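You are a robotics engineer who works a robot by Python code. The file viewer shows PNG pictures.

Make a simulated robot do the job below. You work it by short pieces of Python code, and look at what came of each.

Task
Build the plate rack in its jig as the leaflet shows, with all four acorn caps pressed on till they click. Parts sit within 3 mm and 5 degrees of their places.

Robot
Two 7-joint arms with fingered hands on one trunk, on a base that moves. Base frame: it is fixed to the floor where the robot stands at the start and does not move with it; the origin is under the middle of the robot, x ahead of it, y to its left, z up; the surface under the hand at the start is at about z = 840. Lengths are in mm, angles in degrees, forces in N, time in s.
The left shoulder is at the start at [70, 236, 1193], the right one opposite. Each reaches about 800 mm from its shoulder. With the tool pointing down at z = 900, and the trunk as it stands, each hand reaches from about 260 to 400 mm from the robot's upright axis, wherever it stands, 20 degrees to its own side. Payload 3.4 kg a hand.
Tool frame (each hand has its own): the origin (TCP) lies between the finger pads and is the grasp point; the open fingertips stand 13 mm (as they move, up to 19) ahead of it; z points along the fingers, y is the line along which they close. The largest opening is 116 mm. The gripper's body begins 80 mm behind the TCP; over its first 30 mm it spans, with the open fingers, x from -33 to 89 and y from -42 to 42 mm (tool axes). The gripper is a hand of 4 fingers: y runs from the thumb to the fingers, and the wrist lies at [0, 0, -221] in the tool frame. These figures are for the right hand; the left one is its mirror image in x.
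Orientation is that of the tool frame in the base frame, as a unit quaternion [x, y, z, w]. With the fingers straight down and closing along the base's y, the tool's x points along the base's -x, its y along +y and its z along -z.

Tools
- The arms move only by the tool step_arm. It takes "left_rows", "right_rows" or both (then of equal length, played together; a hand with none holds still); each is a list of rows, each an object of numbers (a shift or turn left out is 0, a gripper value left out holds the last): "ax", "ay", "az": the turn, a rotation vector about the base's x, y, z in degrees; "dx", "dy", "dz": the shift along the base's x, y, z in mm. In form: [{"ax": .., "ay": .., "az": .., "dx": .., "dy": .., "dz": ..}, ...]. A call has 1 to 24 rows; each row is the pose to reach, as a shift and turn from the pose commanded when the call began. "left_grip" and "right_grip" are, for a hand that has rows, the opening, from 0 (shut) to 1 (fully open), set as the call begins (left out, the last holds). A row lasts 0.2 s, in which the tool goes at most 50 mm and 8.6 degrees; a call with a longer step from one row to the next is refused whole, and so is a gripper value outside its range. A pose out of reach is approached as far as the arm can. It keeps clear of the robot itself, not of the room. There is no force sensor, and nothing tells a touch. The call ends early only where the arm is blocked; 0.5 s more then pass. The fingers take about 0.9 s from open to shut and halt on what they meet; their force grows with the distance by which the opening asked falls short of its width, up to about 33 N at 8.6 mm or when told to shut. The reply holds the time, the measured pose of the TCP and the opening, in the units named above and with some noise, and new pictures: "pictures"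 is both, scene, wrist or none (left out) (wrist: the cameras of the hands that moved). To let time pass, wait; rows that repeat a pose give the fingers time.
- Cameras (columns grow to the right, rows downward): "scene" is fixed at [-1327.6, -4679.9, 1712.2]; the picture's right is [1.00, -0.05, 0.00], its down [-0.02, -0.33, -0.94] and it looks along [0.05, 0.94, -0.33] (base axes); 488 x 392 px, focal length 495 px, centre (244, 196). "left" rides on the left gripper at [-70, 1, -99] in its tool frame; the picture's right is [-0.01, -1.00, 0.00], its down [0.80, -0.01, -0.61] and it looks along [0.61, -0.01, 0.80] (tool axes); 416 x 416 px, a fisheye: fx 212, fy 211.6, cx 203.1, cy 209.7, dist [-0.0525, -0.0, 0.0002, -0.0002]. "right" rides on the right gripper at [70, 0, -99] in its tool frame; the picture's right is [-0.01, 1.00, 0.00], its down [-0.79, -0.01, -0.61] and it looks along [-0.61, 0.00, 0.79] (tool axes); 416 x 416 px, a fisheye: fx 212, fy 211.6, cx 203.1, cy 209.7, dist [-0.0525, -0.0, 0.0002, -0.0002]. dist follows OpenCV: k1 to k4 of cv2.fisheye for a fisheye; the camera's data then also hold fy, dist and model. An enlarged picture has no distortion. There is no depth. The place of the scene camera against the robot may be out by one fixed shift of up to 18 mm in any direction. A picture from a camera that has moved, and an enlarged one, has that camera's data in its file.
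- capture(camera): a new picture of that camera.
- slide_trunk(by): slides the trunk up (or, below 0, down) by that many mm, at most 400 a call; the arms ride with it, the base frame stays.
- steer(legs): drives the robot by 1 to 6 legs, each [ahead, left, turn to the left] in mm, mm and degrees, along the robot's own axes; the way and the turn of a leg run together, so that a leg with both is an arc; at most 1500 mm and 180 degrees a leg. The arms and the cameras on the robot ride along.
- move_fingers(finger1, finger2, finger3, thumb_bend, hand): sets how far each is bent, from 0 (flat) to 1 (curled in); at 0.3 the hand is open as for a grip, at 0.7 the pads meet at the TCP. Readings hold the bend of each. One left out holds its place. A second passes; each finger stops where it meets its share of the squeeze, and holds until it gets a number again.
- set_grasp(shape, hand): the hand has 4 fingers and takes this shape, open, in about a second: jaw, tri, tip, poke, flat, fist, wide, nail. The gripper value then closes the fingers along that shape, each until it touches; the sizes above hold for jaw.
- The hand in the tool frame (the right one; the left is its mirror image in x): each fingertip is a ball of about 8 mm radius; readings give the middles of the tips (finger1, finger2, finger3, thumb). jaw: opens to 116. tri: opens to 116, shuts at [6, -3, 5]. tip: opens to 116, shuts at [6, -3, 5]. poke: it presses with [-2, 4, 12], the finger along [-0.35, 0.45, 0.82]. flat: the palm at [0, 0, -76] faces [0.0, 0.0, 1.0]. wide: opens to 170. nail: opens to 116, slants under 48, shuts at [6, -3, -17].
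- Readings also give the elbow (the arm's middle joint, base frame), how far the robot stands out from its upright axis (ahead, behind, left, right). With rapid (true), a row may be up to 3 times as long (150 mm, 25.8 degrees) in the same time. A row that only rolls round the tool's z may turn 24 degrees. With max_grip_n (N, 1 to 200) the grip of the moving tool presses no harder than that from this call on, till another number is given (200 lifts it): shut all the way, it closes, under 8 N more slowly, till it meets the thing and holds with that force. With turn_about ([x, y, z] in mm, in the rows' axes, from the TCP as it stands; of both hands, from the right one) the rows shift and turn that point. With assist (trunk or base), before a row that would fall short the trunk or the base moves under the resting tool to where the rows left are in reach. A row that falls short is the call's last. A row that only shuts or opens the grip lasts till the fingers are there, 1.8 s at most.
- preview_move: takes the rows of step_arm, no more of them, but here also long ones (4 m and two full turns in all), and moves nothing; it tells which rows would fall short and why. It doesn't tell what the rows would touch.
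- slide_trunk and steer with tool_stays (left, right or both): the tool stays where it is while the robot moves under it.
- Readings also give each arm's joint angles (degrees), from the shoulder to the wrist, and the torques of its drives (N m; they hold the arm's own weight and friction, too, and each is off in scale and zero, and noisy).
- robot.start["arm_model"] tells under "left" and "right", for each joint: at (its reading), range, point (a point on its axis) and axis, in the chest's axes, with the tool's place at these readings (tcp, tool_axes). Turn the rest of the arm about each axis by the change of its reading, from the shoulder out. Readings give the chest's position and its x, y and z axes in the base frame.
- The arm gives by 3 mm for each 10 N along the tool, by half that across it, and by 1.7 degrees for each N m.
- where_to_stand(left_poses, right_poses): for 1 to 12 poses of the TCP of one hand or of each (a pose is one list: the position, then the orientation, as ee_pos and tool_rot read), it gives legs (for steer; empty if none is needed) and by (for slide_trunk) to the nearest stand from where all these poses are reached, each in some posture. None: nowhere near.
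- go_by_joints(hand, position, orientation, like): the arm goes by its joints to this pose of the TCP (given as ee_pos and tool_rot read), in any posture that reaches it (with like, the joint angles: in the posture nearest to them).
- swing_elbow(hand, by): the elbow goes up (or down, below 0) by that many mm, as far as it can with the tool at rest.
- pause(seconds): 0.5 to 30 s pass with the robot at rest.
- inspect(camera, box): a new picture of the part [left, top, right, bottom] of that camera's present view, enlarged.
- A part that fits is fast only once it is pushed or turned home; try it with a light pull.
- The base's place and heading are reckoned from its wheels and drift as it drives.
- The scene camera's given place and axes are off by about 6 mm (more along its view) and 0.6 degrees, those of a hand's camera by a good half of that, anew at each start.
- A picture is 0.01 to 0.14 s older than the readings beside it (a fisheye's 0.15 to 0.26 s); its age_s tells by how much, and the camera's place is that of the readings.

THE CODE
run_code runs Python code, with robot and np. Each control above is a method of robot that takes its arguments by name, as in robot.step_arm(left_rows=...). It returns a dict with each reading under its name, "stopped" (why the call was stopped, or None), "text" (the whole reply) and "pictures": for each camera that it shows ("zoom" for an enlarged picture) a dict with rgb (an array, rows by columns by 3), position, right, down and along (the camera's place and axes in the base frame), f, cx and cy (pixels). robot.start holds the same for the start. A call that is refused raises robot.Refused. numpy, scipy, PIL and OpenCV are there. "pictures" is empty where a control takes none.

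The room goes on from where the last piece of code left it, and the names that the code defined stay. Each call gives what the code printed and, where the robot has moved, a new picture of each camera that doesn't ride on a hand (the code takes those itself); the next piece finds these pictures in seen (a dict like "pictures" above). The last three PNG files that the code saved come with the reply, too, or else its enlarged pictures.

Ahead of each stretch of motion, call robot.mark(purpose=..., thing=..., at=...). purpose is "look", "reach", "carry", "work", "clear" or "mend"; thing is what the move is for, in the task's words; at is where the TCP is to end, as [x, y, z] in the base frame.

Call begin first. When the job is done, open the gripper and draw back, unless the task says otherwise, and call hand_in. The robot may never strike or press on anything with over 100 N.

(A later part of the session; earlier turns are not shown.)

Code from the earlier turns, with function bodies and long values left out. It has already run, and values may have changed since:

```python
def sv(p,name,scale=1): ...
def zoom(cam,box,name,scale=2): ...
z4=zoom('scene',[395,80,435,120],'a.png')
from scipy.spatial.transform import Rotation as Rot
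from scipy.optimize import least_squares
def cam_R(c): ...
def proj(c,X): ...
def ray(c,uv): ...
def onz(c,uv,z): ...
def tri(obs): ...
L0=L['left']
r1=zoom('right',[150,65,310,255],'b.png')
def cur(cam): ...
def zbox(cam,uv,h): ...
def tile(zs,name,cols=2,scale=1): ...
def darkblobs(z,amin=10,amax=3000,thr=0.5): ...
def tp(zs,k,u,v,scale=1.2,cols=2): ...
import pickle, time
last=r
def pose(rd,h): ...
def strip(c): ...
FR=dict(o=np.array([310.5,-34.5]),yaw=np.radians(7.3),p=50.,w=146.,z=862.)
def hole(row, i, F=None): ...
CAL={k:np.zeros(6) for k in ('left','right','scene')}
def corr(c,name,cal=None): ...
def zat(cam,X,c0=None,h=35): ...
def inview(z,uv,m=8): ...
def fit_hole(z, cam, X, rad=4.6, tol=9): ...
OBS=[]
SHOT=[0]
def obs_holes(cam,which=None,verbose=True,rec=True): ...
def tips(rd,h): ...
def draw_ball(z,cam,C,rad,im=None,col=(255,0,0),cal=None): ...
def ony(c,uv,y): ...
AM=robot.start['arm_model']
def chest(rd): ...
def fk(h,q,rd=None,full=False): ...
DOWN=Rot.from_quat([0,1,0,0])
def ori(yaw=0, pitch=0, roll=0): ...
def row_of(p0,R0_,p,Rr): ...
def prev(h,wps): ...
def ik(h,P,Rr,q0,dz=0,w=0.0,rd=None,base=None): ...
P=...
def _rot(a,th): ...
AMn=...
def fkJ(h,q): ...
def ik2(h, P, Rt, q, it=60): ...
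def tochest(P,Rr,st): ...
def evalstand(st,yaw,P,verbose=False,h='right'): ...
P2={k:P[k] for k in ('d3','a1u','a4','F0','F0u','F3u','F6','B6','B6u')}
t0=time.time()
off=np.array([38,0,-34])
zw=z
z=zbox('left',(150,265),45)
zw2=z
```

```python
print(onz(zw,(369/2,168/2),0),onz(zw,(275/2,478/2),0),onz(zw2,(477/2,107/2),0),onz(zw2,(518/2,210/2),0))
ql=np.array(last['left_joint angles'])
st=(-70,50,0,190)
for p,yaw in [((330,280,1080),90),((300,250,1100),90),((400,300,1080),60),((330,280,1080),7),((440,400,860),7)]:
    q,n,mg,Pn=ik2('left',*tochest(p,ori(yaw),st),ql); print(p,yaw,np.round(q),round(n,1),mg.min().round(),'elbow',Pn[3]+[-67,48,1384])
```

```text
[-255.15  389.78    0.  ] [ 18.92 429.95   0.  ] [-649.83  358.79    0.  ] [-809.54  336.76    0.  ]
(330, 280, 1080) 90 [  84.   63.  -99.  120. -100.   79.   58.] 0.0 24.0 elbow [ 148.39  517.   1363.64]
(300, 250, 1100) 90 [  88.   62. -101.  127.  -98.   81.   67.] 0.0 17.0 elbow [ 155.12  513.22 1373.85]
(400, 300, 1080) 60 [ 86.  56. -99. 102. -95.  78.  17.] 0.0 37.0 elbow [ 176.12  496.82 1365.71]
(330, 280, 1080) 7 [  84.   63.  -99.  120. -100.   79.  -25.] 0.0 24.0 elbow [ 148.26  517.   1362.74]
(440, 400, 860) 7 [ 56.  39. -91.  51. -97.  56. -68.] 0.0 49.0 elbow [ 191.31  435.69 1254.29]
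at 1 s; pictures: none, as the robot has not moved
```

```python
def wall_clear(p): return (427+0.128*p[0]-p[1])*0.992
def swivel_scan(h,p,Rr,st,q):
    Pc,Rt=tochest(p,Rr,st); q,n,mg,Pn=ik2(h,Pc,Rt,q); lo,hi=AMn[h]['rng'].T; out=[]
    for sgn in (1,-1):
        qq=q.copy(); prevn=None; o=[]
        for i in range(40):
            pp,R_,J,Pn=fkJ(h,qq); nv=np.linalg.svd(J)[2][-1]
            nv=nv*(np.sign(nv@prevn) if prevn is not None else sgn); prevn=nv; qq=qq+nv*6
            for k in range(3):
                pp,R_,J,Pn=fkJ(h,qq); E=Rt@R_.T; e=np.r_[Pc-pp,150*np.array([E[2,1]-E[1,2],E[0,2]-E[2,0],E[1,0]-E[0,1]])]; qq=qq+np.linalg.pinv(J)@e
            m=np.minimum(qq-lo,hi-qq).min()
            if m<0: break
            Rz=_rot(np.array([0,0,1.]),np.radians(st[2])); el=Rz@Pn[3]+[st[0]+3,st[1]-2,1193.7+st[3]]
            o.append((qq.copy(),m,el))
        out=o[::-1]+out if sgn==1 else out+o
    return out
for st in [(-70,20,0,190),(-70,30,0,190),(-95,20,7,190),(-70,20,0,220)]: print(st,evalstand(st,45,P), evalstand(st,45,{'B6':P['B6'],'B6u':P['B6u'],'F6':P['F6']}))
st=(-70,20,0,190)
for p,Rr in [((350,290,990),ori(100,0)),((350,280,990),ori(100,12)),((400,290,1000),ori(80,10))]:
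    print(p,Rr.apply([0,0,1]))
    for q,m,el in swivel_scan('left',p,Rr,st,ql)[::4]: print('   ',np.round(q),round(m),el,'wall %.0f'%wall_clear(el))
```

```text
(-70, 20, 0, 190) (np.float64(13.713860229043359), 'F0u', 4) (np.float64(15.161885709830658), 'B6', 2)
(-70, 30, 0, 190) (np.float64(13.550100317941427), 'F0u', 4) (np.float64(17.49110404808212), 'B6', 2)
(-95, 20, 7, 190) (np.float64(12.945117752640828), 'F0u', 4) (np.float64(24.2355604987514), 'B6', 2)
(-70, 20, 0, 220) (np.float64(13.543979425143663), 'B6', 2) (np.float64(13.543979425143663), 'B6', 2)
(350, 290, 990) [ 0.  0. -1.]
    [ 107.   48. -145.  107.  -90.   47.   63.] 2 [ 193.49  448.47 1419.65] wall 3
    [  96.   56. -130.  107.  -97.   56.   62.] 17 [ 173.93  469.39 1384.03] wall -20
    [  83.   60. -113.  107. -103.   64.   61.] 34 [ 157.37  479.73 1352.4 ] wall -32
    [  65.   62.  -91.  107. -109.   71.   58.] 37 [ 139.64  483.78 1317.15] wall -39
    [  50.   61.  -74.  107. -114.   77.   56.] 37 [ 126.12  481.83 1289.28] wall -38
    [  36.   58.  -57.  107. -119.   84.   53.] 31 [ 111.82  474.42 1258.75] wall -33
    [  24.   52.  -41.  107. -126.   91.   48.] 24 [  96.07  458.38 1223.58] wall -19
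    [  15.   42.  -27.  107. -135.   99.   41.] 16 [  80.11  429.5  1185.44] wall 8
    [   9.   30.  -15.  107. -147.  106.   32.] 9 [  67.39  387.4  1151.29] wall 48
    [   7.   18.   -6.  107. -160.  111.   21.] 4 [  60.62  336.74 1127.54] wall 97
(350, 280, 990) [ 0.04 -0.2  -0.98]
    [   5.    7.    8.  107. -161.  111.    9.] 3 [  52.95  291.24 1115.84] wall 141
    [   4.   20.   -0.  107. -147.  106.   20.] 9 [  48.12  347.08 1128.36] wall 85
    [   5.   33.  -10.  107. -135.   99.   30.] 16 [  51.    400.13 1154.7 ] wall 33
    [  10.   46.  -21.  107. -124.   89.   37.] 26 [  61.44  443.83 1191.95] wall -9
    [  19.   56.  -36.  107. -116.   80.   43.] 35 [  76.28  472.72 1231.93] wall -36
    [  31.   62.  -52.  107. -109.   72.   46.] 37 [  91.02  487.85 1266.32] wall -49
    [  45.   66.  -69.  107. -105.   66.   48.] 37 [ 103.98  494.66 1294.02] wall -54
    [  60.   67.  -87.  107. -101.   61.   49.] 37 [ 115.89  496.93 1317.92] wall -55
    [  78.   66. -109.  107.  -96.   54.   50.] 37 [ 131.3   495.19 1347.  ] wall -51
    [  93.   63. -126.  107.  -91.   48.   51.] 21 [ 145.99  489.16 1373.02] wall -43
    [ 105.   57. -142.  107.  -84.   40.   50.] 5 [ 164.67  475.68 1403.82] wall -27
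(400, 290, 1000) [-0.03 -0.17 -0.98]
    [  19.    8.    5.   91. -163.  113.  -11.] 1 [ 114.43  297.56 1136.74] wall 143
    [  19.   20.   -5.   91. -148.  109.   -1.] 6 [ 110.52  345.42 1147.88] wall 95
    [  21.   31.  -16.   91. -135.  102.    7.] 13 [ 111.98  390.17 1170.89] wall 51
    [  27.   42.  -30.   91. -122.   94.   14.] 21 [ 118.63  426.64 1203.03] wall 15
    [  35.   50.  -45.   91. -112.   86.   18.] 29 [ 128.64  451.32 1238.33] wall -8
    [  47.   55.  -62.   91. -104.   78.   21.] 37 [ 139.76  465.13 1271.64] wall -20
    [ 60.  57. -80.  91. -97.  72.  22.] 43 [ 150.99  471.23 1301.88] wall -25
    [  76.   57. -101.   91.  -88.   63.   22.] 46 [ 165.59  471.11 1337.7 ] wall -23
    [  89.   55. -119.   91.  -81.   57.   22.] 28 [ 178.64  464.82 1367.03] wall -15
    [ 100.   50. -135.   91.  -71.   49.   19.] 12 [ 193.56  451.25 1397.78] wall 1
at 1 s; pictures: none, as the robot has not moved
```

```python
def show(r,hs=('left','right')):
    global last
    last=r
    print('t',r['time_s'],'stopped',r['stopped'])
    for h in hs:
        p,Rr=pose(r,h); print(h,p,'ypr',(Rr*DOWN.inv()).as_euler('ZYX',degrees=True),'w',r[h+'_gripper_width'],'q',np.round(r[h+'_joint angles']).tolist(),'elbow',r[h+'_elbow'])
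    return r
robot.mark(purpose='reach',thing='long dark post',at=[434,-391,1060])
show(robot.slide_trunk(by=190,tool_stays='both'))
show(robot.steer(legs=[[-70,25,0]],tool_stays='right'))
print(last['robot x, y, heading'],last['chest position'],last['chest axes'],last['trunk travel left (down, up)'])
```

```text
t 4.3 stopped None
left [ 454.7  -74.5 1106.3] ypr [0.   0.11 0.11] w 115.9 q [89.0, 0.0, -99.0, 74.0, -88.0, 81.0, -16.0] elbow [343.0, 207.1, 1374.3]
right [ 347.8 -401.8 1129.8] ypr [0.   0.   0.11] w 115.8 q [25.0, 103.0, -37.0, 124.0, -86.0, 74.0, 117.0] elbow [71.3, -509.5, 1429.3]
t 6.9 stopped None
left [ 384.2  -49.  1108.2] ypr [0.   0.11 0.11] w 115.9 q [89.0, 0.0, -99.0, 75.0, -88.0, 81.0, -15.0] elbow [272.3, 233.6, 1373.9]
right [ 349.  -403.  1129.3] ypr [ 0.11 -0.    0.11] w 115.8 q [30.0, 80.0, -29.0, 106.0, -98.0, 93.0, 110.0] elbow [46.5, -480.5, 1341.9]
[-69.5, 25.8, -0.3] [-67.1, 21.6, 1382.7] [[1.0, 0.0009, -0.0022], [-0.0009, 1.0, 0.0017], [0.0022, -0.0017, 1.0]] [-890.0, 50.0]
at 7 s; pictures: scene
```

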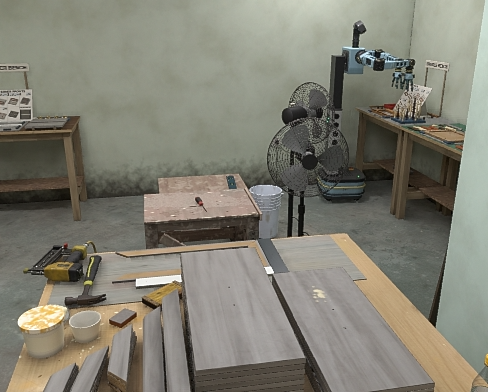

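```python
OBS_old=list(OBS); OBS.clear()
a=obs_holes('left'); b=obs_holes('right')
ql=np.array(last['left_joint angles']); st=(-70,23.6,0,189)
PL=(340,275,975); RL=ori(100,12)
sc=swivel_scan('left',PL,RL,st,ql)
for q,m,el in sc[::2]:
    if wall_clear(el)>60: print(np.round(q),round(m),el,'wall %.0f'%wall_clear(el))
qg=[q for q,m,el in sc if 95<wall_clear(el)<125][0]; print(qg)
for s in np.linspace(0,1,11):
    Pp,RR,pts=fk('left',ql+(qg-ql)*s,full=True); print(round(s,1),Pp,'z axis',RR[:,2],'elbow wall %.0f'%wall_clear(pts[3]),'wrist',pts[5])
sv(cur('left'),'a.png',2)
```

```text
left 0 0 f 1196.0 [ 257.87 -192.6   862.  ] d [ 0.72 -0.04] dia 9.5
left 0 1 f 1320.0 [ 251.73 -143.15  862.  ] d [ 0.93 -0.18] dia 9.6
left 0 2 f 1401.5 [245.52 -93.77 862.  ] d [ 1.07 -0.4 ] dia 9.6
left 0 3 f 1426.6 [239.63 -44.23 862.  ] d [ 1.53 -0.46] dia 9.5
left 0 4 f 1398.4 [233.35   4.9  862.  ] d [ 1.61 -0.92] dia 9.5
left 0 5 f 1320.0 [227.25  54.01 862.  ] d [ 1.86 -1.4 ] dia 9.3
left 0 6 f 1214.3 [221.08 103.01 862.  ] d [ 2.04 -1.99] dia 9.3
left 1 0 f 871.6 [ 402.18 -173.85  862.  ] d [0.21 0.16] dia 9.5
left 1 1 f 974.4 [ 395.94 -124.46  862.  ] d [ 0.33 -0.04] dia 9.5
left 1 2 f 1064.0 [389.7  -75.16 862.  ] d [ 0.44 -0.34] dia 9.5
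left 1 3 f 1095.1 [383.51 -25.92 862.  ] d [ 0.6 -0.7] dia 9.5
left 1 4 f 1044.8 [377.13  23.08 862.  ] d [ 0.58 -1.29] dia 9.5
left 1 5 f 991.0 [370.95  72.18 862.  ] d [ 0.75 -1.79] dia 9.4
left 1 6 f 888.6 [364.86 121.21 862.  ] d [ 1.01 -2.35] dia 9.3
right 0 1 f 263.6 [ 257.47 -137.71  862.  ] d [6.67 5.26] dia 8.6
right 0 2 f 263.5 [250.88 -89.6  862.  ] d [6.43 3.77] dia 8.5
right 0 3 f 263.2 [244.26 -41.44 862.  ] d [6.17 2.33] dia 8.7
right 0 4 f 262.8 [237.71   6.44 862.  ] d [5.97 0.62] dia 8.7
right 1 1 f 687.9 [ 399.19 -117.76  862.  ] d [3.58 6.65] dia 9.1
right 1 2 f 569.1 [392.4  -69.57 862.  ] d [3.14 5.25] dia 9.0
right 1 3 f 469.6 [385.66 -21.51 862.  ] d [2.75 3.71] dia 8.9
right 1 4 f 211.9 [378.56  25.85 862.  ] d [2.01 1.48] dia 8.2
right 1 5 f 211.9 [371.91  74.03 862.  ] d [1.71 0.07] dia 8.0
right 1 6 f 212.2 [365.28 121.64 862.  ] d [ 1.43 -1.92] dia 8.2
[   2.    4.    8.  108. -163.  109.    8.] 1 [  40.13  283.77 1111.43] wall 147
[   2.   11.    4.  108. -156.  107.   13.] 8 [  36.99  312.32 1115.03] wall 118
[   1.   17.   -0.  108. -150.  105.   19.] 10 [  35.84  340.93 1122.12] wall 90
[   2.   24.   -5.  108. -144.  101.   24.] 14 [  36.82  368.94 1132.71] wall 62
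[   1.61   10.75    3.93  107.68 -156.42  107.44   13.48]
0.0 [ 381.95  -48.29 1108.7 ] z axis [ 0.  0. -1.] elbow wall 227 wrist [ 381.51  -48.27 1330.1 ]
0.1 [ 356.61  -74.83 1110.05] z axis [-0.05 -0.11 -0.99] elbow wall 222 wrist [ 367.7   -50.88 1329.87]
0.2 [ 344.23  -91.07 1117.65] z axis [-0.08 -0.22 -0.97] elbow wall 215 wrist [ 362.74  -42.76 1332.93]
0.3 [ 344.78  -94.94 1126.03] z axis [-0.09 -0.32 -0.94] elbow wall 207 wrist [ 365.76  -23.75 1334.63]
0.4 [ 356.04  -84.63 1129.93] z axis [-0.08 -0.41 -0.91] elbow wall 198 wrist [ 374.21    5.74 1331.23]
0.5 [ 373.69  -58.9  1125.1 ] z axis [-0.05 -0.47 -0.88] elbow wall 187 wrist [ 384.36   44.78 1320.43]
0.6 [ 391.69  -17.33 1109.11] z axis [-0.   -0.49 -0.87] elbow wall 175 wrist [ 391.94   91.95 1301.67]
0.7 [ 403.1    39.43 1082.02] z axis [ 0.05 -0.48 -0.88] elbow wall 162 wrist [ 392.9   145.41 1276.14]
0.8 [ 401.19  109.5  1046.64] z axis [ 0.08 -0.42 -0.9 ] elbow wall 147 wrist [ 384.04  203.01 1246.59]
0.9 [ 380.66  189.78 1008.4 ] z axis [ 0.08 -0.33 -0.94] elbow wall 133 wrist [ 363.51  262.4  1216.85]
1.0 [338.78 276.06 974.54] z axis [ 0.03 -0.2  -0.98] elbow wall 118 wrist [ 331.16  321.11 1191.17]
at 7 s; pictures: a.png
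```

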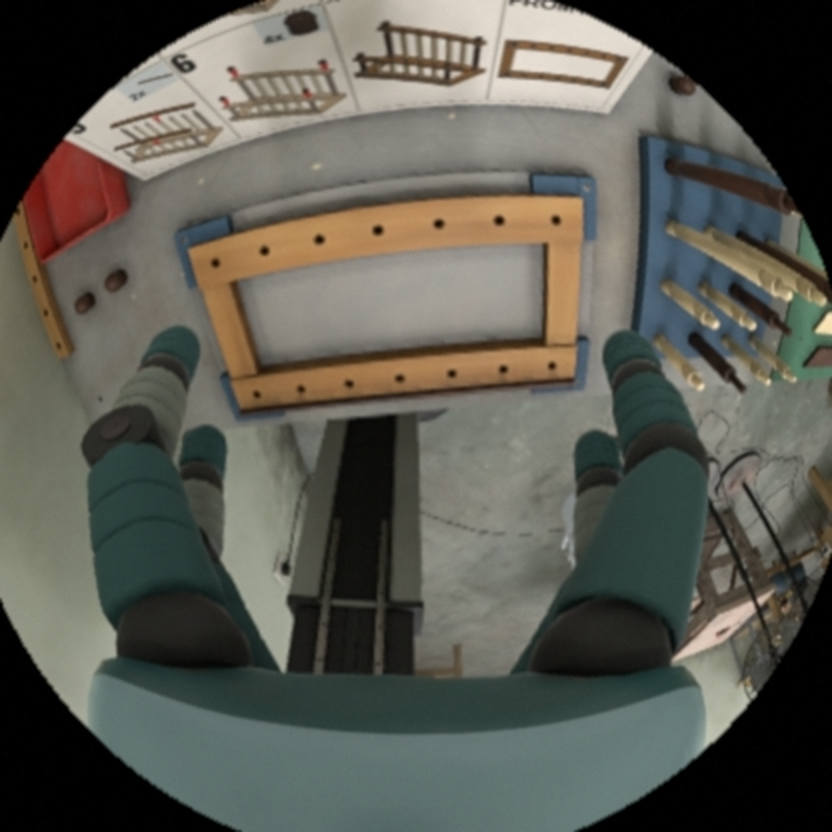

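```python
robot.mark(purpose='clear',thing='left hand out of the way, beside the jig',at=list(PL))
r=robot.go_by_joints(hand='left',position=list(PL),orientation=RL.as_quat().tolist(),like=[1.5,14,2,108,-153,106,16])
show(r); print(wall_clear(np.array(r['left_elbow'])))
sv(cur('left'),'a.png',2)
a=obs_holes('left')
```

```text
t 9.3 stopped stopped (left hand): the arm was blocked; the commanded pose is now the measured one
left [365.8 178.9 996.6] ypr [84.03 20.77 -2.41] w 115.9 q [15.0, 30.0, -24.0, 104.0, -128.0, 93.0, 25.0] elbow [87.4, 387.5, 1150.4]
right [ 349.3 -403.5 1129.7] ypr [ 0.11 -0.    0.11] w 115.8 q [30.0, 80.0, -29.0, 105.0, -98.0, 93.0, 110.0] elbow [51.6, -478.7, 1340.2]
50.281702400000015
at 9 s; pictures: scene, a.png
```

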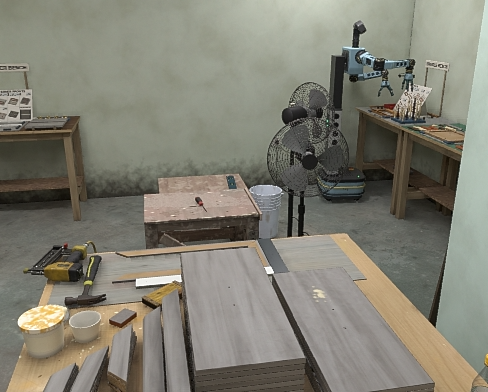

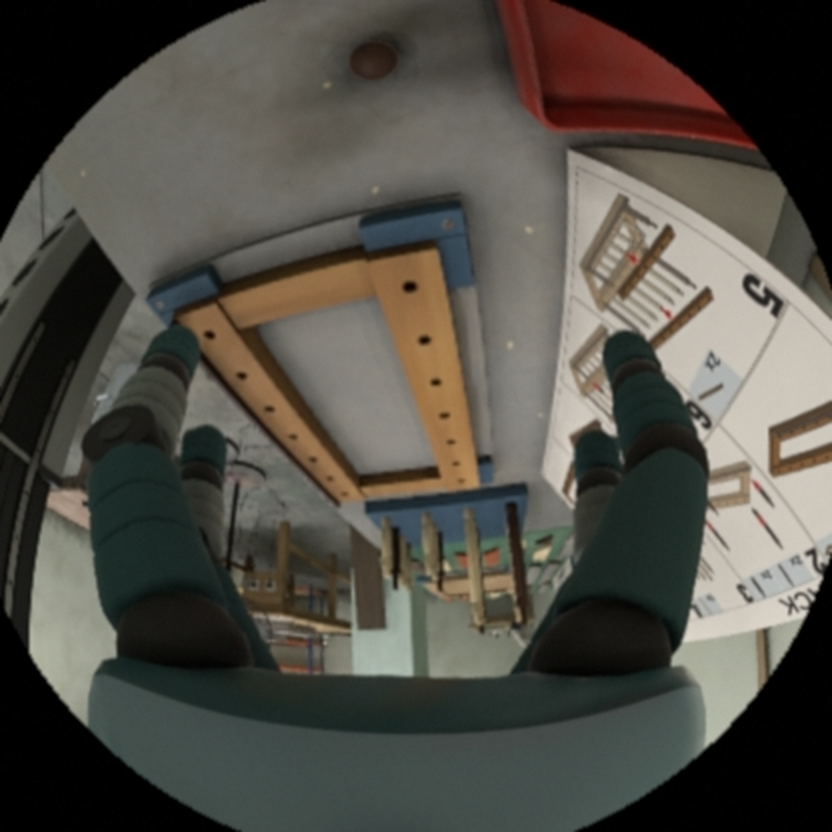

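```python
print(last['left_joint torques'],last['robot x, y, heading'],last['stands out'],last['chest position'])
robot.mark(purpose='mend',thing='left elbow away from the wall',at=[366,179,997])
r=show(robot.swing_elbow(hand='left',by=-35)); print(wall_clear(np.array(r['left_elbow'])))
print(last['left_joint torques'],last['robot x, y, heading'],last['stands out'],last['chest position'])
b=obs_holes('right',rec=False)
zoom('scene',[340,40,440,125],'a.png')
```

```text
[7.73, 3.04, 3.6, 4.82, 0.34, -0.18, -0.09] [-69.6, 25.8, -0.2] [514.0, 263.0, 433.0, 571.0] [-66.8, 21.3, 1382.8]
t 10.6 stopped None
left [365.7 179.5 996.9] ypr [84.03 20.93 -2.42] w 115.9 q [10.0, 11.0, -8.0, 103.0, -146.0, 105.0, 12.0] elbow [72.7, 308.4, 1121.0]
right [ 348.5 -402.4 1130.5] ypr [ 0.11 -0.    0.11] w 115.8 q [30.0, 80.0, -29.0, 105.0, -98.0, 93.0, 110.0] elbow [51.9, -480.5, 1340.8]
126.88235520000005
[7.78, -0.26, 0.95, 5.89, 0.23, -0.06, -0.02] [-69.5, 25.8, -0.3] [514.0, 263.0, 341.0, 569.0] [-67.8, 22.7, 1383.1]
right 0 2 f 263.5 [251.58 -88.95 862.  ] d [7.14 4.42] dia 8.5
right 0 3 f 263.2 [244.96 -40.82 862.  ] d [6.87 2.95] dia 8.5
right 0 4 f 262.8 [238.4    7.14 862.  ] d [6.66 1.33] dia 8.5
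right 1 1 f 696.2 [ 399.94 -117.06  862.  ] d [4.33 7.35] dia 9.1
right 1 2 f 569.1 [393.05 -68.99 862.  ] d [3.79 5.83] dia 9.0
right 1 3 f 469.6 [386.29 -20.96 862.  ] d [3.38 4.26] dia 8.9
right 1 4 f 211.9 [379.18  26.48 862.  ] d [2.63 2.11] dia 8.2
right 1 5 f 211.9 [372.52  74.57 862.  ] d [2.31 0.61] dia 8.0
right 1 6 f 212.2 [365.85 122.15 862.  ] d [ 2.   -1.41] dia 8.0
at 11 s; pictures: scene, a.png
```

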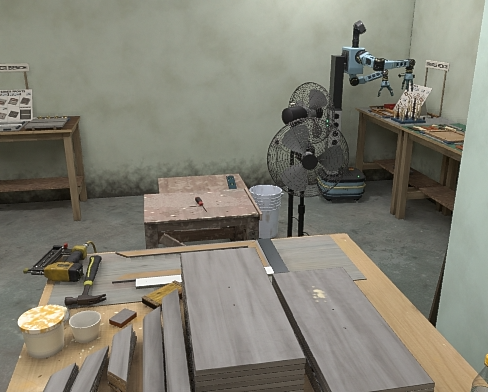

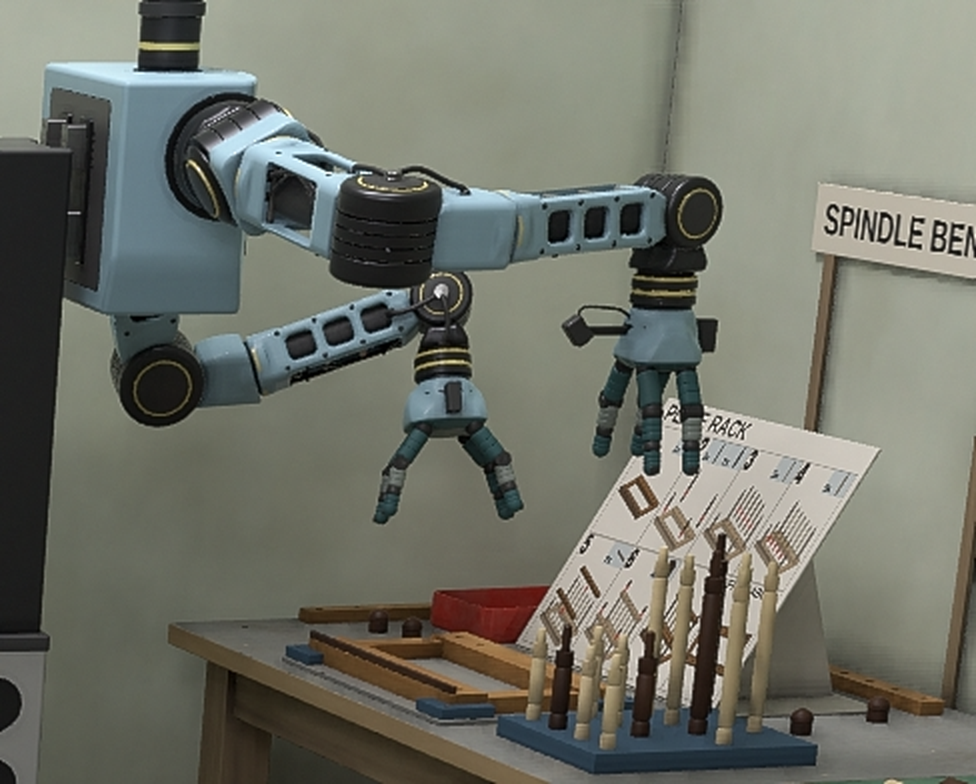

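```python
from scipy.spatial.transform import Slerp
CMD={h:pose(last,h) for h in ('left','right')}
CMD['right']=(np.array([349.,-403.,1130.]),ori(0.05))
def path(h,wps,v=40.,w=7.5,rnd=25.,n=None):
    """smooth rows through waypoints [(p,R)], corners rounded by rnd mm"""
    Ps=[CMD[h][0]]+[np.array(p,float) for p,_ in wps]; Rs=[CMD[h][1]]+[Rr for _,Rr in wps]
    d=[max(np.linalg.norm(Ps[i+1]-Ps[i]),np.degrees((Rs[i+1]*Rs[i].inv()).magnitude())*v/w,1e-3) for i in range(len(wps))]
    S=np.r_[0,np.cumsum(d)]; Ps=np.array(Ps); sl=Slerp(S,Rot.concatenate(Rs)); T=S[-1]
    def at(s):
        p=np.array([np.interp(s,S,Ps[:,k]) for k in range(3)])
        for i in range(1,len(S)-1):
            r_=min(rnd,d[i-1]/2,d[i]/2)
            if r_>0 and abs(s-S[i])<r_:
                t=(s-S[i]+r_)/(2*r_); A=Ps[i]+(Ps[i-1]-Ps[i])*r_/d[i-1]; B=Ps[i]+(Ps[i+1]-Ps[i])*r_/d[i]
                p=(1-t)**2*A+2*t*(1-t)*Ps[i]+t*t*B
        return p,sl(min(max(s,0),T))
    if n is None:
        n=1
        while True:
            ww=np.minimum(1,np.minimum((np.arange(n)+1)/2.2,(n-np.arange(n))/3.2))
            if T*ww.max()/ww.sum()<=v or n>=24: break
            n+=1
    ww=np.minimum(1,np.minimum((np.arange(n)+1)/2.2,(n-np.arange(n))/3.2))
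    return [at(s) for s in np.cumsum(ww)/ww.sum()*T]
def play(poses,grip=None,quiet=False,**kw):
    n=max(len(v) for v in poses.values()); args={}
    for h,ps in poses.items():
        ps=list(ps)+[ps[-1]]*(n-len(ps)); args[h+'_rows']=[row_of(*CMD[h],p,Rr) for p,Rr in ps]
    for h,g in (grip or {}).items(): args[h+'_grip']=float(g)
    r=robot.step_arm(**args,**kw)
    global last; last=r
    for h,ps in poses.items():
        CMD[h]=(np.array(ps[-1][0],float),ps[-1][1]) if not r['stopped'] else pose(r,h)
    if not quiet or r['stopped']:
        show(r,tuple(poses))
        for h in poses: print('  meas-cmd',pose(r,h)[0]-CMD[h][0],(pose(r,h)[1]*CMD[h][1].inv()).as_rotvec(degrees=True))
    return r
def go(h,wps,grip=None,v=40.,w=7.5,rnd=25.,hold=0,quiet=False,**kw):
    ps=path(h,wps,v,w,rnd); ps=ps+[ps[-1]]*hold
    return play({h:ps},None if grip is None else {h:grip},quiet,**kw)
robot.mark(purpose='reach',thing='long dark post',at=[428,-391,1075])
r=play({'left':path('left',[((352,235,985),ori(88,14))],v=20),'right':path('right',[((425,-393,1080),ori(20))],v=25)},{'right':0.35})
print(wall_clear(np.array(r['left_elbow'])),r['right_fingertips'],r['right_bend'])
sv(cur('right'),'a.png',2)
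```

```text
t 13.2 stopped None
left [350.4 235.  985. ] ypr [88.01 13.96 -0.24] w 115.9 q [8.0, 26.0, -14.0, 106.0, -138.0, 101.0, 21.0] elbow [61.6, 375.8, 1144.5]
right [ 423.6 -391.2 1082.2] ypr [20.04  0.    0.  ] w 39.6 q [42.0, 59.0, -38.0, 85.0, -113.0, 96.0, 84.0] elbow [120.2, -437.1, 1283.9]
  meas-cmd [-1.6  0.   0. ] [ 0.03 -0.24  0.07]
  meas-cmd [-1.4  1.8  2.2] [0.   0.   0.04]
58.61212159999997 [[18.6, 27.1, 4.9], [-19.5, 27.7, 4.8], [-19.1, -28.4, 5.3], [19.0, -28.1, 4.8]] [0.56, 0.56, 0.56, 0.56]
at 13 s; pictures: scene, a.png
```

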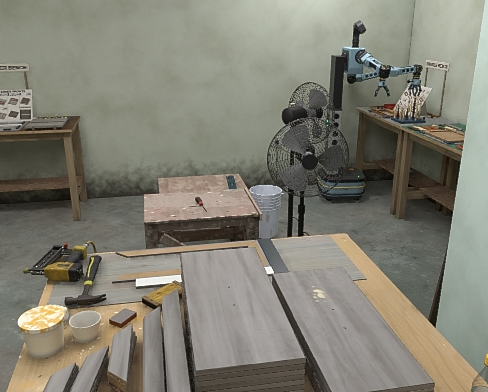

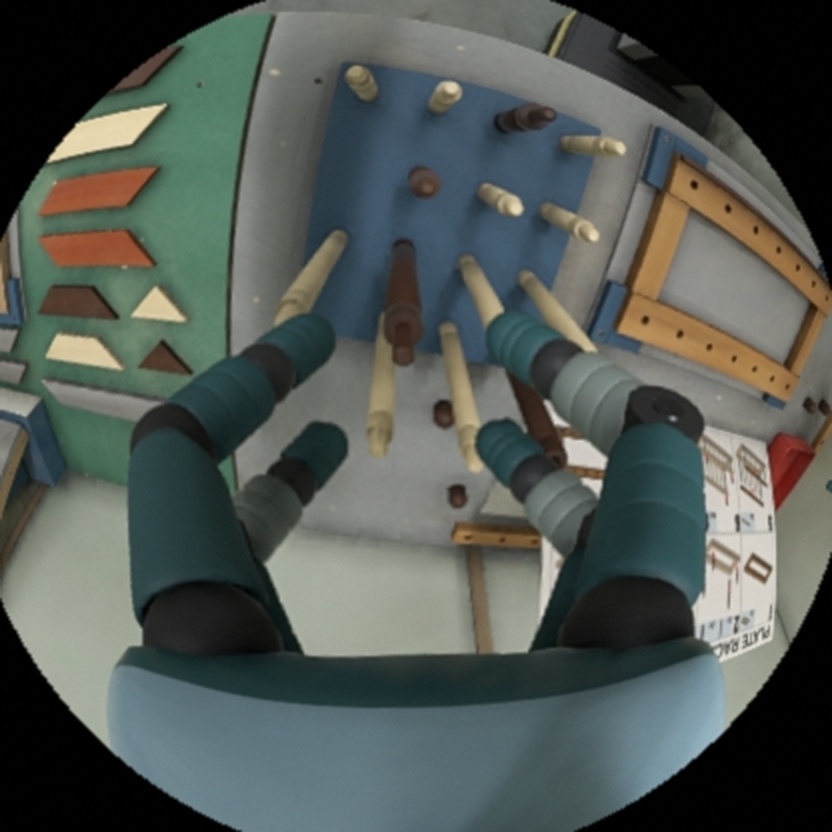

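```python
print(last['stands out'])
robot.mark(purpose='clear',thing='left elbow away from the wall',at=[350,235,985])
r=show(robot.swing_elbow(hand='left',by=-25)); print(wall_clear(np.array(r['left_elbow'])),r['stands out'])
for yaw,pit in ((45,0),(45,-25),(90,-25)):
    print(yaw,pit,ori(yaw,pit).apply([0,0,1]),prev('right',[((400,-200,1080),ori(yaw,pit)),((365+14,123+14,1050),ori(yaw,pit)),((365+14,123+14,1010),ori(yaw,pit)),((221+14,106+14,1010),ori(yaw,pit)),((221+14,106+14,935),ori(yaw,pit))]).split('\n')[0])
c0=cur('right')
zs=[zbox('right',uv,30) for uv in [(201,155),(240,100),(210,215),(200,55)]]
tile(zs,'a.png',scale=1.2)
sv(cur('left'),'b.png',2)
```

```text
[541.0, 263.0, 420.0, 534.0]
t 14.4 stopped None
left [350.2 236.3 985.7] ypr [88.01 14.13 -0.25] w 115.9 q [6.0, 13.0, -4.0, 106.0, -151.0, 108.0, 10.0] elbow [55.6, 319.2, 1121.8]
right [ 423.8 -391.2 1082.1] ypr [20.04  0.    0.  ] w 39.6 q [42.0, 59.0, -38.0, 85.0, -113.0, 96.0, 84.0] elbow [120.2, -437.1, 1283.9]
113.99746560000003 [541.0, 263.0, 352.0, 534.0]
45 0 [ 0.  0. -1.] every row is in reach
45 -25 [ 0.3   0.3  -0.91] every row is in reach
90 -25 [ 0.    0.42 -0.91] every row is in reach
at 14 s; pictures: scene, a.png, b.png
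```

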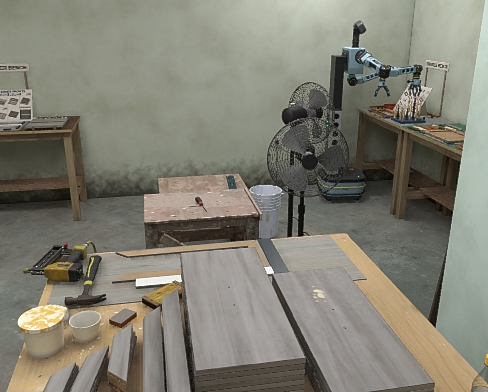

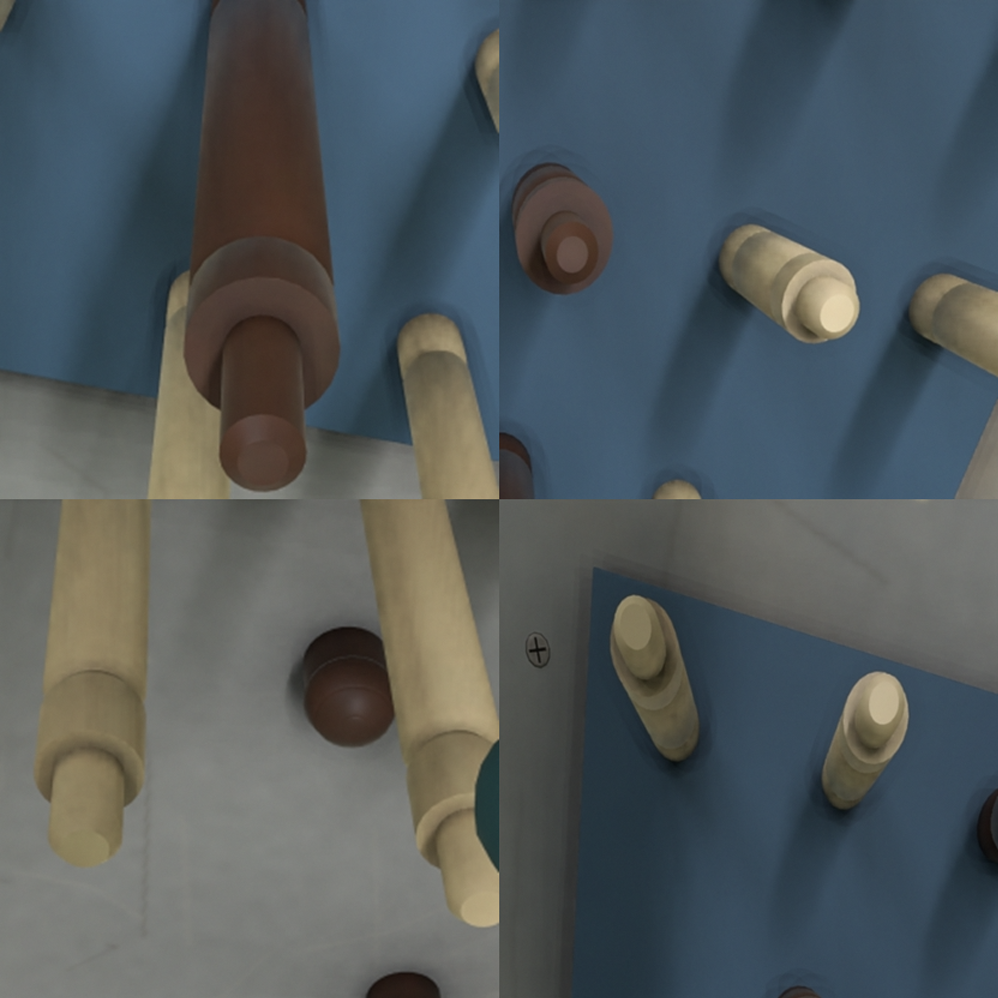

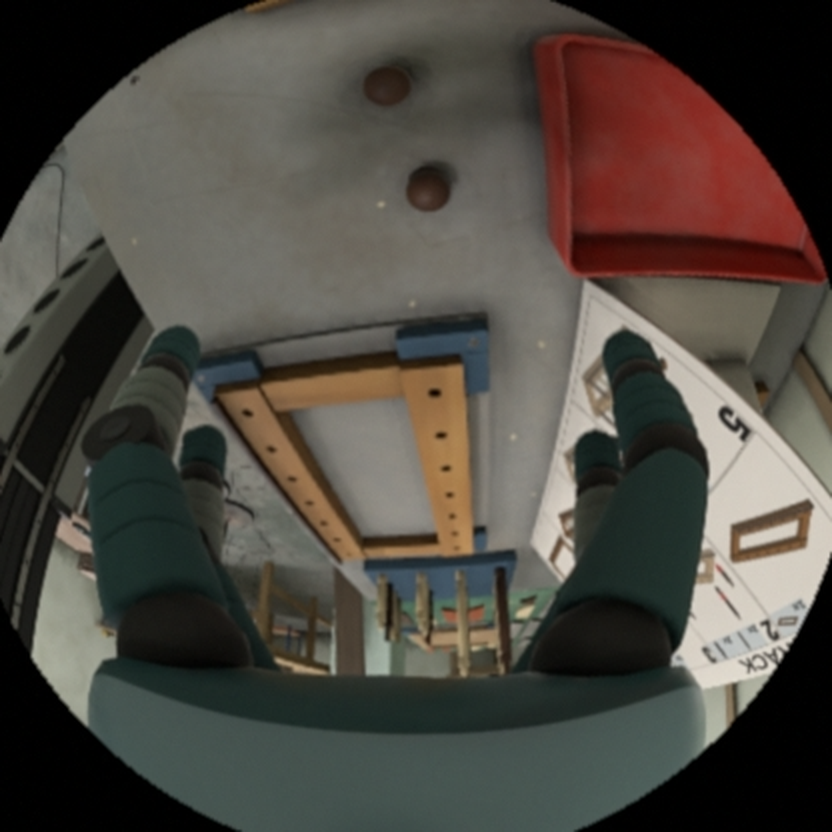

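```python
PTS={}; EPOCH={}
def addobs(cam,z,uv,name,shot): OBS.append((cam,shot,strip(z),np.array(uv,float),name))
SHOT[0]+=1; sh=SHOT[0]
for nm,(k,u,v) in dict(c3=(0,265,462),b3=(1,572,254),b2=(1,836,313),d3=(2,87,848),d2=(2,480,908),a4=(3,636,629),a3=(3,882,702),scr=(3,538,650)).items():
    c,uv=tp(zs,k,u+.5,v+.5); addobs('right',c,np.array(uv)-.5,('P',nm),sh)
OLD=set(o[1] for o in OBS_old); OBS.extend(OBS_old)
for nm,uv in dict(a3=(268,273),a4=(132,294),b2=(411,420),b3=(290,447),c3=(317,681),d2=(447,761),d3=(330,773),scr=(78,251)).items():
    addobs('right',r1,(np.array(uv)+.5)/2-.5,('P',nm),2)
for s in OLD: EPOCH[s]=1
EPO={1:np.zeros(3)}; SN={}
def BA(verbose=True,sigp=0.45,siga=0.06):
    names=sorted(set(o[4] for o in OBS if o[4][0]=='P')); shots=sorted(set(o[1] for o in OBS)); eps=sorted(EPO)
    for nm in names:
        if nm[1] not in PTS: PTS[nm[1]]=tri([(corr(o[2],o[0]),o[3]) for o in OBS if o[4]==nm])[0]
    ni={n:i for i,n in enumerate(names)}; si={s:i for i,s in enumerate(shots)}; ei={e:i for i,e in enumerate(eps)}
    Rm=np.array([cam_R(o[2]) for o in OBS]); C=np.array([o[2]['position'] for o in OBS]); dc=np.einsum('nij,nj->ni',Rm,np.array([ray(o[2],o[3]) for o in OBS]))
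    ci=np.array([0 if o[0]=='left' else 1 for o in OBS]); sidx=np.array([si[o[1]] for o in OBS]); eidx=np.array([ei[EPOCH[o[1]]] if o[1] in EPOCH else -1 for o in OBS])
    isH=np.array([o[4][0]=='H' for o in OBS]); hr=np.array([o[4][1] if o[4][0]=='H' else 0 for o in OBS]); hi_=np.array([o[4][2] if o[4][0]=='H' else 0 for o in OBS]); pi=np.array([ni.get(o[4],0) for o in OBS])
    sg=np.array([np.hypot(0.5/o[2]['f'],0.0004) for o in OBS])
    x0=np.r_[CAL['left'],CAL['right'],FR['o'],FR['yaw'],FR['p'],FR['w'],FR['z'],np.ravel([EPO[e] for e in eps]),np.ravel([SN.get(s,np.zeros(6)) for s in shots]),np.ravel([PTS[n[1]] for n in names])]
    a=18+3*len(eps); b=a+6*len(shots)
    def f(x,raw=False):
        cal=x[:12].reshape(2,6)[ci]; E=np.vstack([x[18:a].reshape(-1,3),np.zeros(3)])[eidx]; S=x[a:b].reshape(-1,6); Pn=x[b:].reshape(-1,3)
        ex=np.array([np.cos(x[14]),np.sin(x[14]),0]); ey=np.array([-ex[1],ex[0],0])
        X=np.array([x[12],x[13],x[17]])+np.outer((hr-.5)*x[16],ex)+np.outer((hi_-3)*x[15],ey)
        if len(names): X=np.where(isH[:,None],X,Pn[pi])
        X=X+np.stack([E[:,0]-E[:,2]*X[:,1],E[:,1]+E[:,2]*X[:,0],0*E[:,0]],1)
        pc=np.einsum('nij,nj->ni',Rm,X-C-S[sidx,3:])-cal[:,3:]
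        pc=Rot.from_rotvec(cal[:,:3]+S[sidx,:3]).inv().apply(pc); D=np.linalg.norm(pc,axis=1)
        e=pc/D[:,None]-dc
        if raw: return np.linalg.norm(e,axis=1)*D
        pr=np.r_[(x[:12].reshape(2,6)/([np.radians(.33)]*3+[3.,3.,3.])).ravel(),(x[18:a].reshape(-1,3)/[2,2,.004]).ravel(),(S/([np.radians(siga)]*3+[sigp]*3)).ravel()]
        return np.r_[(e/sg[:,None]).ravel(),pr]
    s=least_squares(f,x0,x_scale='jac',loss='soft_l1',f_scale=2.5); x=s.x
    CAL['left'],CAL['right']=x[:6].copy(),x[6:12].copy(); FR.update(o=x[12:14].copy(),yaw=x[14],p=x[15],w=x[16],z=x[17])
    for e in eps: EPO[e]=x[18+3*ei[e]:21+3*ei[e]].copy()
    for s_ in shots: SN[s_]=x[a+6*si[s_]:a+6+6*si[s_]].copy()
    for n in names: PTS[n[1]]=x[b+3*ni[n]:b+3+3*ni[n]].copy()
    sd=np.sqrt(np.diag(np.linalg.pinv(s.jac.T@s.jac))); res=f(x,True)
    if verbose:
        for k,h in enumerate(('left','right')): print(h,'rot',np.degrees(CAL[h][:3]),'shift',CAL[h][3:],'sd',np.degrees(sd[6*k:6*k+3]),sd[6*k+3:6*k+6])
        print('frame',FR['o'],'yaw %.2f p %.2f w %.2f z %.2f'%(np.degrees(FR['yaw']),FR['p'],FR['w'],FR['z']),'sd',sd[12:18],'epochs',EPO)
        print('n',len(OBS),'rms mm %.2f max %.2f'%(np.sqrt((res**2).mean()),res.max()),OBS[int(res.argmax())][4],'shot rms',np.sqrt((x[a:b].reshape(-1,6)[:,3:]**2).mean()).round(2))
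    return res
res=BA(); print(PTS)
a=obs_holes('left'); b=obs_holes('right'); res=BA(); print(PTS)
```

```text
left rot [ 0.2  -0.03 -0.44] shift [-1.71  0.61  1.91] sd [0.12 0.17 0.2 ] [2.6  2.24 2.26]
right rot [0.   0.18 0.42] shift [ 2.36  0.16 -1.28] sd [0.19 0.2  0.22] [2.54 2.18 2.34]
frame [315.54 -32.57] yaw 7.67 p 48.09 w 140.30 z 871.79 sd [1.96 2.77 0.   0.44 1.28 3.89] epochs {1: array([ 0.94, -0.28, -0.  ])}
n 65 rms mm 0.18 max 0.46 ('P', 'a3') shot rms 0.24
{'a3': array([ 313.18, -401.88,  957.71]), 'a4': array([ 319.53, -450.24,  955.73]), 'b2': array([ 365.01, -345.33,  956.66]), 'b3': array([ 371.42, -393.79,  967.42]), 'c3': array([ 430.29, -385.67, 1040.73]), 'd2': array([ 483.15, -329.45, 1029.01]), 'd3': array([ 487.59, -378.21, 1031.08]), 'scr': array([ 316.  , -492.11,  854.38])}
left 0 0 f 1225.9 [ 261.77 -190.54  871.79] d [-3.51 -5.62] dia 9.0
left 0 1 f 1250.0 [ 255.53 -142.68  871.79] d [-3.32 -5.42] dia 9.1
left 0 2 f 1275.1 [249.26 -94.77 871.79] d [-3.17 -5.17] dia 9.2
left 0 3 f 1293.2 [243.04 -46.76 871.79] d [-2.98 -4.83] dia 9.2
left 0 4 f 1277.6 [236.71   1.21 871.79] d [-2.88 -4.52] dia 9.2
left 0 5 f 1259.9 [230.5   49.01 871.79] d [-2.67 -4.38] dia 9.1
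left 0 6 f 1202.8 [224.3   96.66 871.79] d [-2.45 -4.38] dia 9.2
left 1 0 f 1237.9 [ 401.18 -171.79  871.79] d [-3.15 -5.61] dia 9.0
left 1 1 f 1280.2 [ 394.87 -123.89  871.79] d [-3.04 -5.37] dia 9.1
left 1 2 f 1320.0 [388.62 -76.06 871.79] d [-2.86 -5.2 ] dia 9.1
left 1 3 f 1365.4 [382.25 -27.97 871.79] d [-2.81 -4.77] dia 9.1
left 1 4 f 1398.4 [376.08  19.67 871.79] d [-2.56 -4.79] dia 9.1
left 1 5 f 1423.4 [369.87  67.41 871.79] d [-2.35 -4.71] dia 9.2
left 1 6 f 1420.2 [363.55 115.27 871.79] d [-2.25 -4.51] dia 9.2
right 0 0 f 253.5 [ 263.89 -185.24  871.79] d [-1.39 -0.33] dia 8.8
right 0 1 f 244.9 [ 257.55 -137.7   871.79] d [-1.3  -0.45] dia 8.8
right 0 2 f 237.3 [251.24 -90.34 871.79] d [-1.2  -0.74] dia 8.8
right 0 3 f 230.4 [244.92 -42.72 871.79] d [-1.1  -0.78] dia 8.7
right 0 4 f 225.4 [238.64   4.55 871.79] d [-0.96 -1.17] dia 8.7
right 0 5 f 219.9 [232.42  52.11 871.79] d [-0.75 -1.28] dia 8.3
right 1 0 f 827.4 [ 402.73 -166.17  871.79] d [-1.6   0.01] dia 9.1
right 1 1 f 713.3 [ 396.34 -118.69  871.79] d [-1.56 -0.17] dia 9.1
right 1 2 f 623.2 [389.97 -71.37 871.79] d [-1.51 -0.51] dia 8.9
right 1 3 f 538.3 [383.73 -23.58 871.79] d [-1.33 -0.38] dia 8.9
right 1 4 f 473.1 [377.48  23.92 871.79] d [-1.16 -0.54] dia 8.8
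right 1 5 f 415.6 [371.12  71.41 871.79] d [-1.1  -0.71] dia 8.7
right 1 6 f 455.1 [364.83 119.   871.79] d [-0.97 -0.77] dia 8.7
left rot [ 0.25 -0.02 -0.37] shift [0.83 1.54 1.84] sd [0.06 0.14 0.14] [1.09 1.74 1.86]
right rot [0.03 0.19 0.52] shift [ 0.98  0.52 -0.98] sd [0.15 0.16 0.17] [1.94 1.83 2.16]
frame [315.91 -35.24] yaw 7.54 p 47.84 w 139.55 z 873.79 sd [0.75 0.68 0.   0.19 0.56 2.35] epochs {1: array([ 1.13, -0.69, -0.  ])}
n 92 rms mm 0.18 max 0.48 ('P', 'a3') shot rms 0.27
{'a3': array([ 313.34, -402.85,  955.59]), 'a4': array([ 319.66, -451.64,  953.47]), 'b2': array([ 365.69, -345.9 ,  954.57]), 'b3': array([ 372.11, -394.77,  965.21]), 'c3': array([ 431.72, -386.67, 1038.92]), 'd2': array([ 484.82, -330.15, 1027.52]), 'd3': array([ 489.41, -379.26, 1029.37]), 'scr': array([ 315.98, -493.74,  851.45])}
at 14 s; pictures: 195_zoom.png, 196_zoom.png, 197_zoom.png
```

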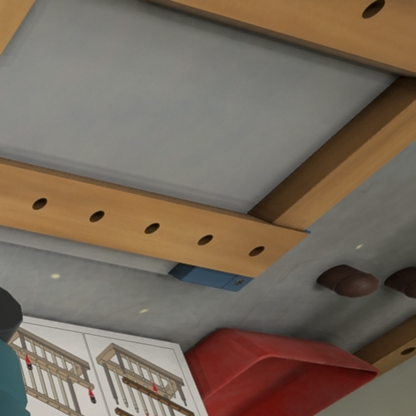

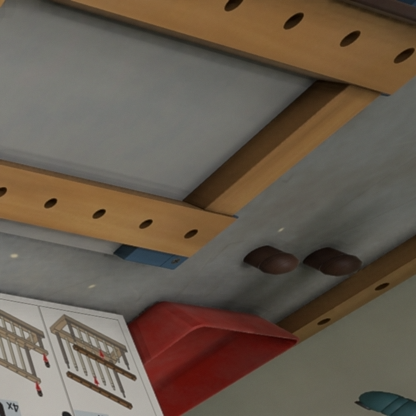

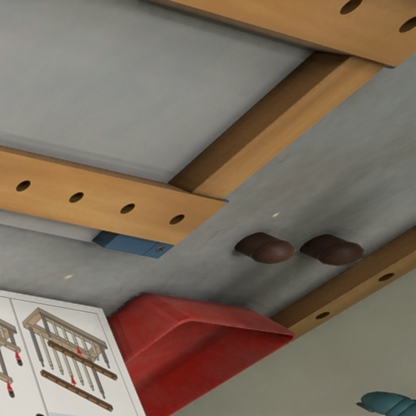

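```python
c0=corr(cur('right'),'right'); p,Rr=pose(last,'right')
def intool_x(uv,x):
    o=Rr.inv().apply(c0['position']-p); d=Rr.inv().apply(ray(c0,np.array(uv)/2)); return o+d*(x-o[0])/d[0]
print('knuckle face',intool_x((662,407),31),'dist joint',intool_x((553,367),22),'tip',intool_x((515,338),19),'thumb knuckle',intool_x((170,435),22),'base',intool_x((630,610),19))
# holder grid
HG=dict(o=np.array([431.7,-386.7]),yaw=np.radians(7.3),pr=58.,pc=48.7)
def slot(nm):
    i='abcd'.index(nm[0])-2; j=3-int(nm[1]); ex=np.array([np.cos(HG['yaw']),np.sin(HG['yaw'])]); ey=np.array([-ex[1],ex[0]])
    return HG['o']+ex*i*HG['pr']+ey*j*HG['pc']
for k in PTS:
    if k!='scr': print(k,PTS[k][:2]-slot(k))
KIND=dict(a1='S',a2='SP',a3='S',a4='S',b1='S',b2='S',b3='SP',c1='L',c2='L',c3='LP',c4='L',d1='LP',d2='L',d3='L')
SHO=dict(S=73.5,SP=73.5,L=147.,LP=147.); TEN=dict(S=14.,SP=26.,L=14.,LP=26.); RAD=dict(S=7.3,SP=8.6,L=7.3,LP=8.6)
ZH=866.
STAND={k:(slot(k),ZH,KIND[k]) for k in KIND}   # things standing: xy, base z, kind
G=np.array([19.,0,5])
def hand_spheres(t,h='right'):
    S=[]
    for xf in (19,-19):
        for sy in (1,-1):
            A=np.array([xf,sy*t,5,8.]); B=np.array([xf,sy*(38+0.5*t),-32,11.5]); C=np.array([xf,sy*24,-76,12.])
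            S+=[A+(B-A)*s for s in np.linspace(0,1,9)]+[B+(C-B)*s for s in np.linspace(0.2,1,5)]
    for x in (-21,0,21):
        for y in (-30,-10,10,30):
            for z in (-88,-108): S.append([x,y,z,13])
    S+=[[-38,0,-95,12],[-38,0,-112,12],[50,0,-105,12],[75,0,-102,20],[0,0,-150,40]]
    S=np.array(S)
    if h=='left': S[:,0]*=-1
    return S
def clearance(p,Rr,t,skip=(),stand=None,h='right'):
    S=hand_spheres(t,h); W=p+Rr.apply(S[:,:3]); best=(99,None)
    for k,(xy,z0,kd) in (stand or STAND).items():
        if k in skip: continue
        dr=np.linalg.norm(W[:,:2]-xy,axis=1)
        for r_,zt in ((RAD[kd],z0+SHO[kd]),(4.8,z0+SHO[kd]+TEN[kd])):
            d=(np.hypot(np.maximum(dr-r_,0),np.maximum(W[:,2]-zt,0))-S[:,3]).min()
            if d<best[0]: best=(round(float(d),1),k)
    return best
def tcp_for(Gw,Rr,g=G): return np.asarray(Gw,float)-Rr.apply(g)
for k in ('c3','d1','b3','a2'):
    for pit in (-15,-25):
        Gw=np.r_[slot(k),ZH+SHO[KIND[k]]-7]
        print(k,pit,[(y,)+clearance(tcp_for(Gw,ori(y,pit)),ori(y,pit),23,[k]) for y in (-15,7,20,30,45,60,75,90)])
```

```text
knuckle face [ 31.    48.98 -45.57] dist joint [ 22.    36.73 -16.69] tip [19.   32.49  4.48] thumb knuckle [ 22.   -46.67 -40.54] base [ 19.    33.21 -77.82]
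a3 [-3.3  -1.41]
a4 [-3.17 -1.89]
b2 [-2.29 -0.14]
b3 [-2.06 -0.7 ]
c3 [0.02 0.03]
d2 [1.78 0.87]
d3 [0.18 0.07]
c3 -15 [(-15, -1.8, 'c2'), (7, -4.1, 'c2'), (20, -5.5, 'c4'), (30, -1.5, 'c4'), (45, -6.5, 'c2'), (60, -8.9, 'c2'), (75, -4.4, 'c2'), (90, 5.4, 'c2')]
c3 -25 [(-15, -5.9, 'c2'), (7, -1.8, 'c2'), (20, -7.0, 'c4'), (30, -5.7, 'c4'), (45, -3.5, 'c2'), (60, -6.2, 'c2'), (75, -1.3, 'c2'), (90, 9.0, 'c2')]
d1 -15 [(-15, 3.4, 'd2'), (7, -3.8, 'd2'), (20, -5.5, 'd2'), (30, -1.5, 'd2'), (45, 8.5, 'd2'), (60, 13.2, 'c1'), (75, 3.8, 'c1'), (90, 0.8, 'c1')]
d1 -25 [(-15, 4.1, 'd2'), (7, -1.4, 'd2'), (20, -7.0, 'd2'), (30, -5.7, 'd2'), (45, 3.8, 'd2'), (60, 7.6, 'c1'), (75, -0.6, 'c1'), (90, 0.6, 'c1')]
b3 -15 [(-15, -1.8, 'b2'), (7, -4.1, 'b2'), (20, 2.8, 'c4'), (30, 0.2, 'c3'), (45, -6.5, 'b2'), (60, -11.4, 'c3'), (75, -11.5, 'c3'), (90, -1.3, 'c3')]
b3 -25 [(-15, -5.9, 'b2'), (7, -1.8, 'b2'), (20, 6.5, 'b2'), (30, 2.5, 'c3'), (45, -3.5, 'b2'), (60, -6.4, 'c3'), (75, -11.5, 'c3'), (90, -6.1, 'c3')]
a2 -15 [(-15, -1.8, 'a1'), (7, -4.1, 'a1'), (20, -5.5, 'a3'), (30, -1.5, 'a3'), (45, -6.5, 'a1'), (60, -8.9, 'a1'), (75, -4.4, 'a1'), (90, 5.4, 'a1')]
a2 -25 [(-15, -5.9, 'a1'), (7, -1.8, 'a1'), (20, -7.0, 'a3'), (30, -5.7, 'a3'), (45, -3.5, 'a1'), (60, -6.2, 'a1'), (75, -1.3, 'a1'), (90, 9.0, 'a1')]
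at 14 s; pictures: none, as the robot has not moved
```

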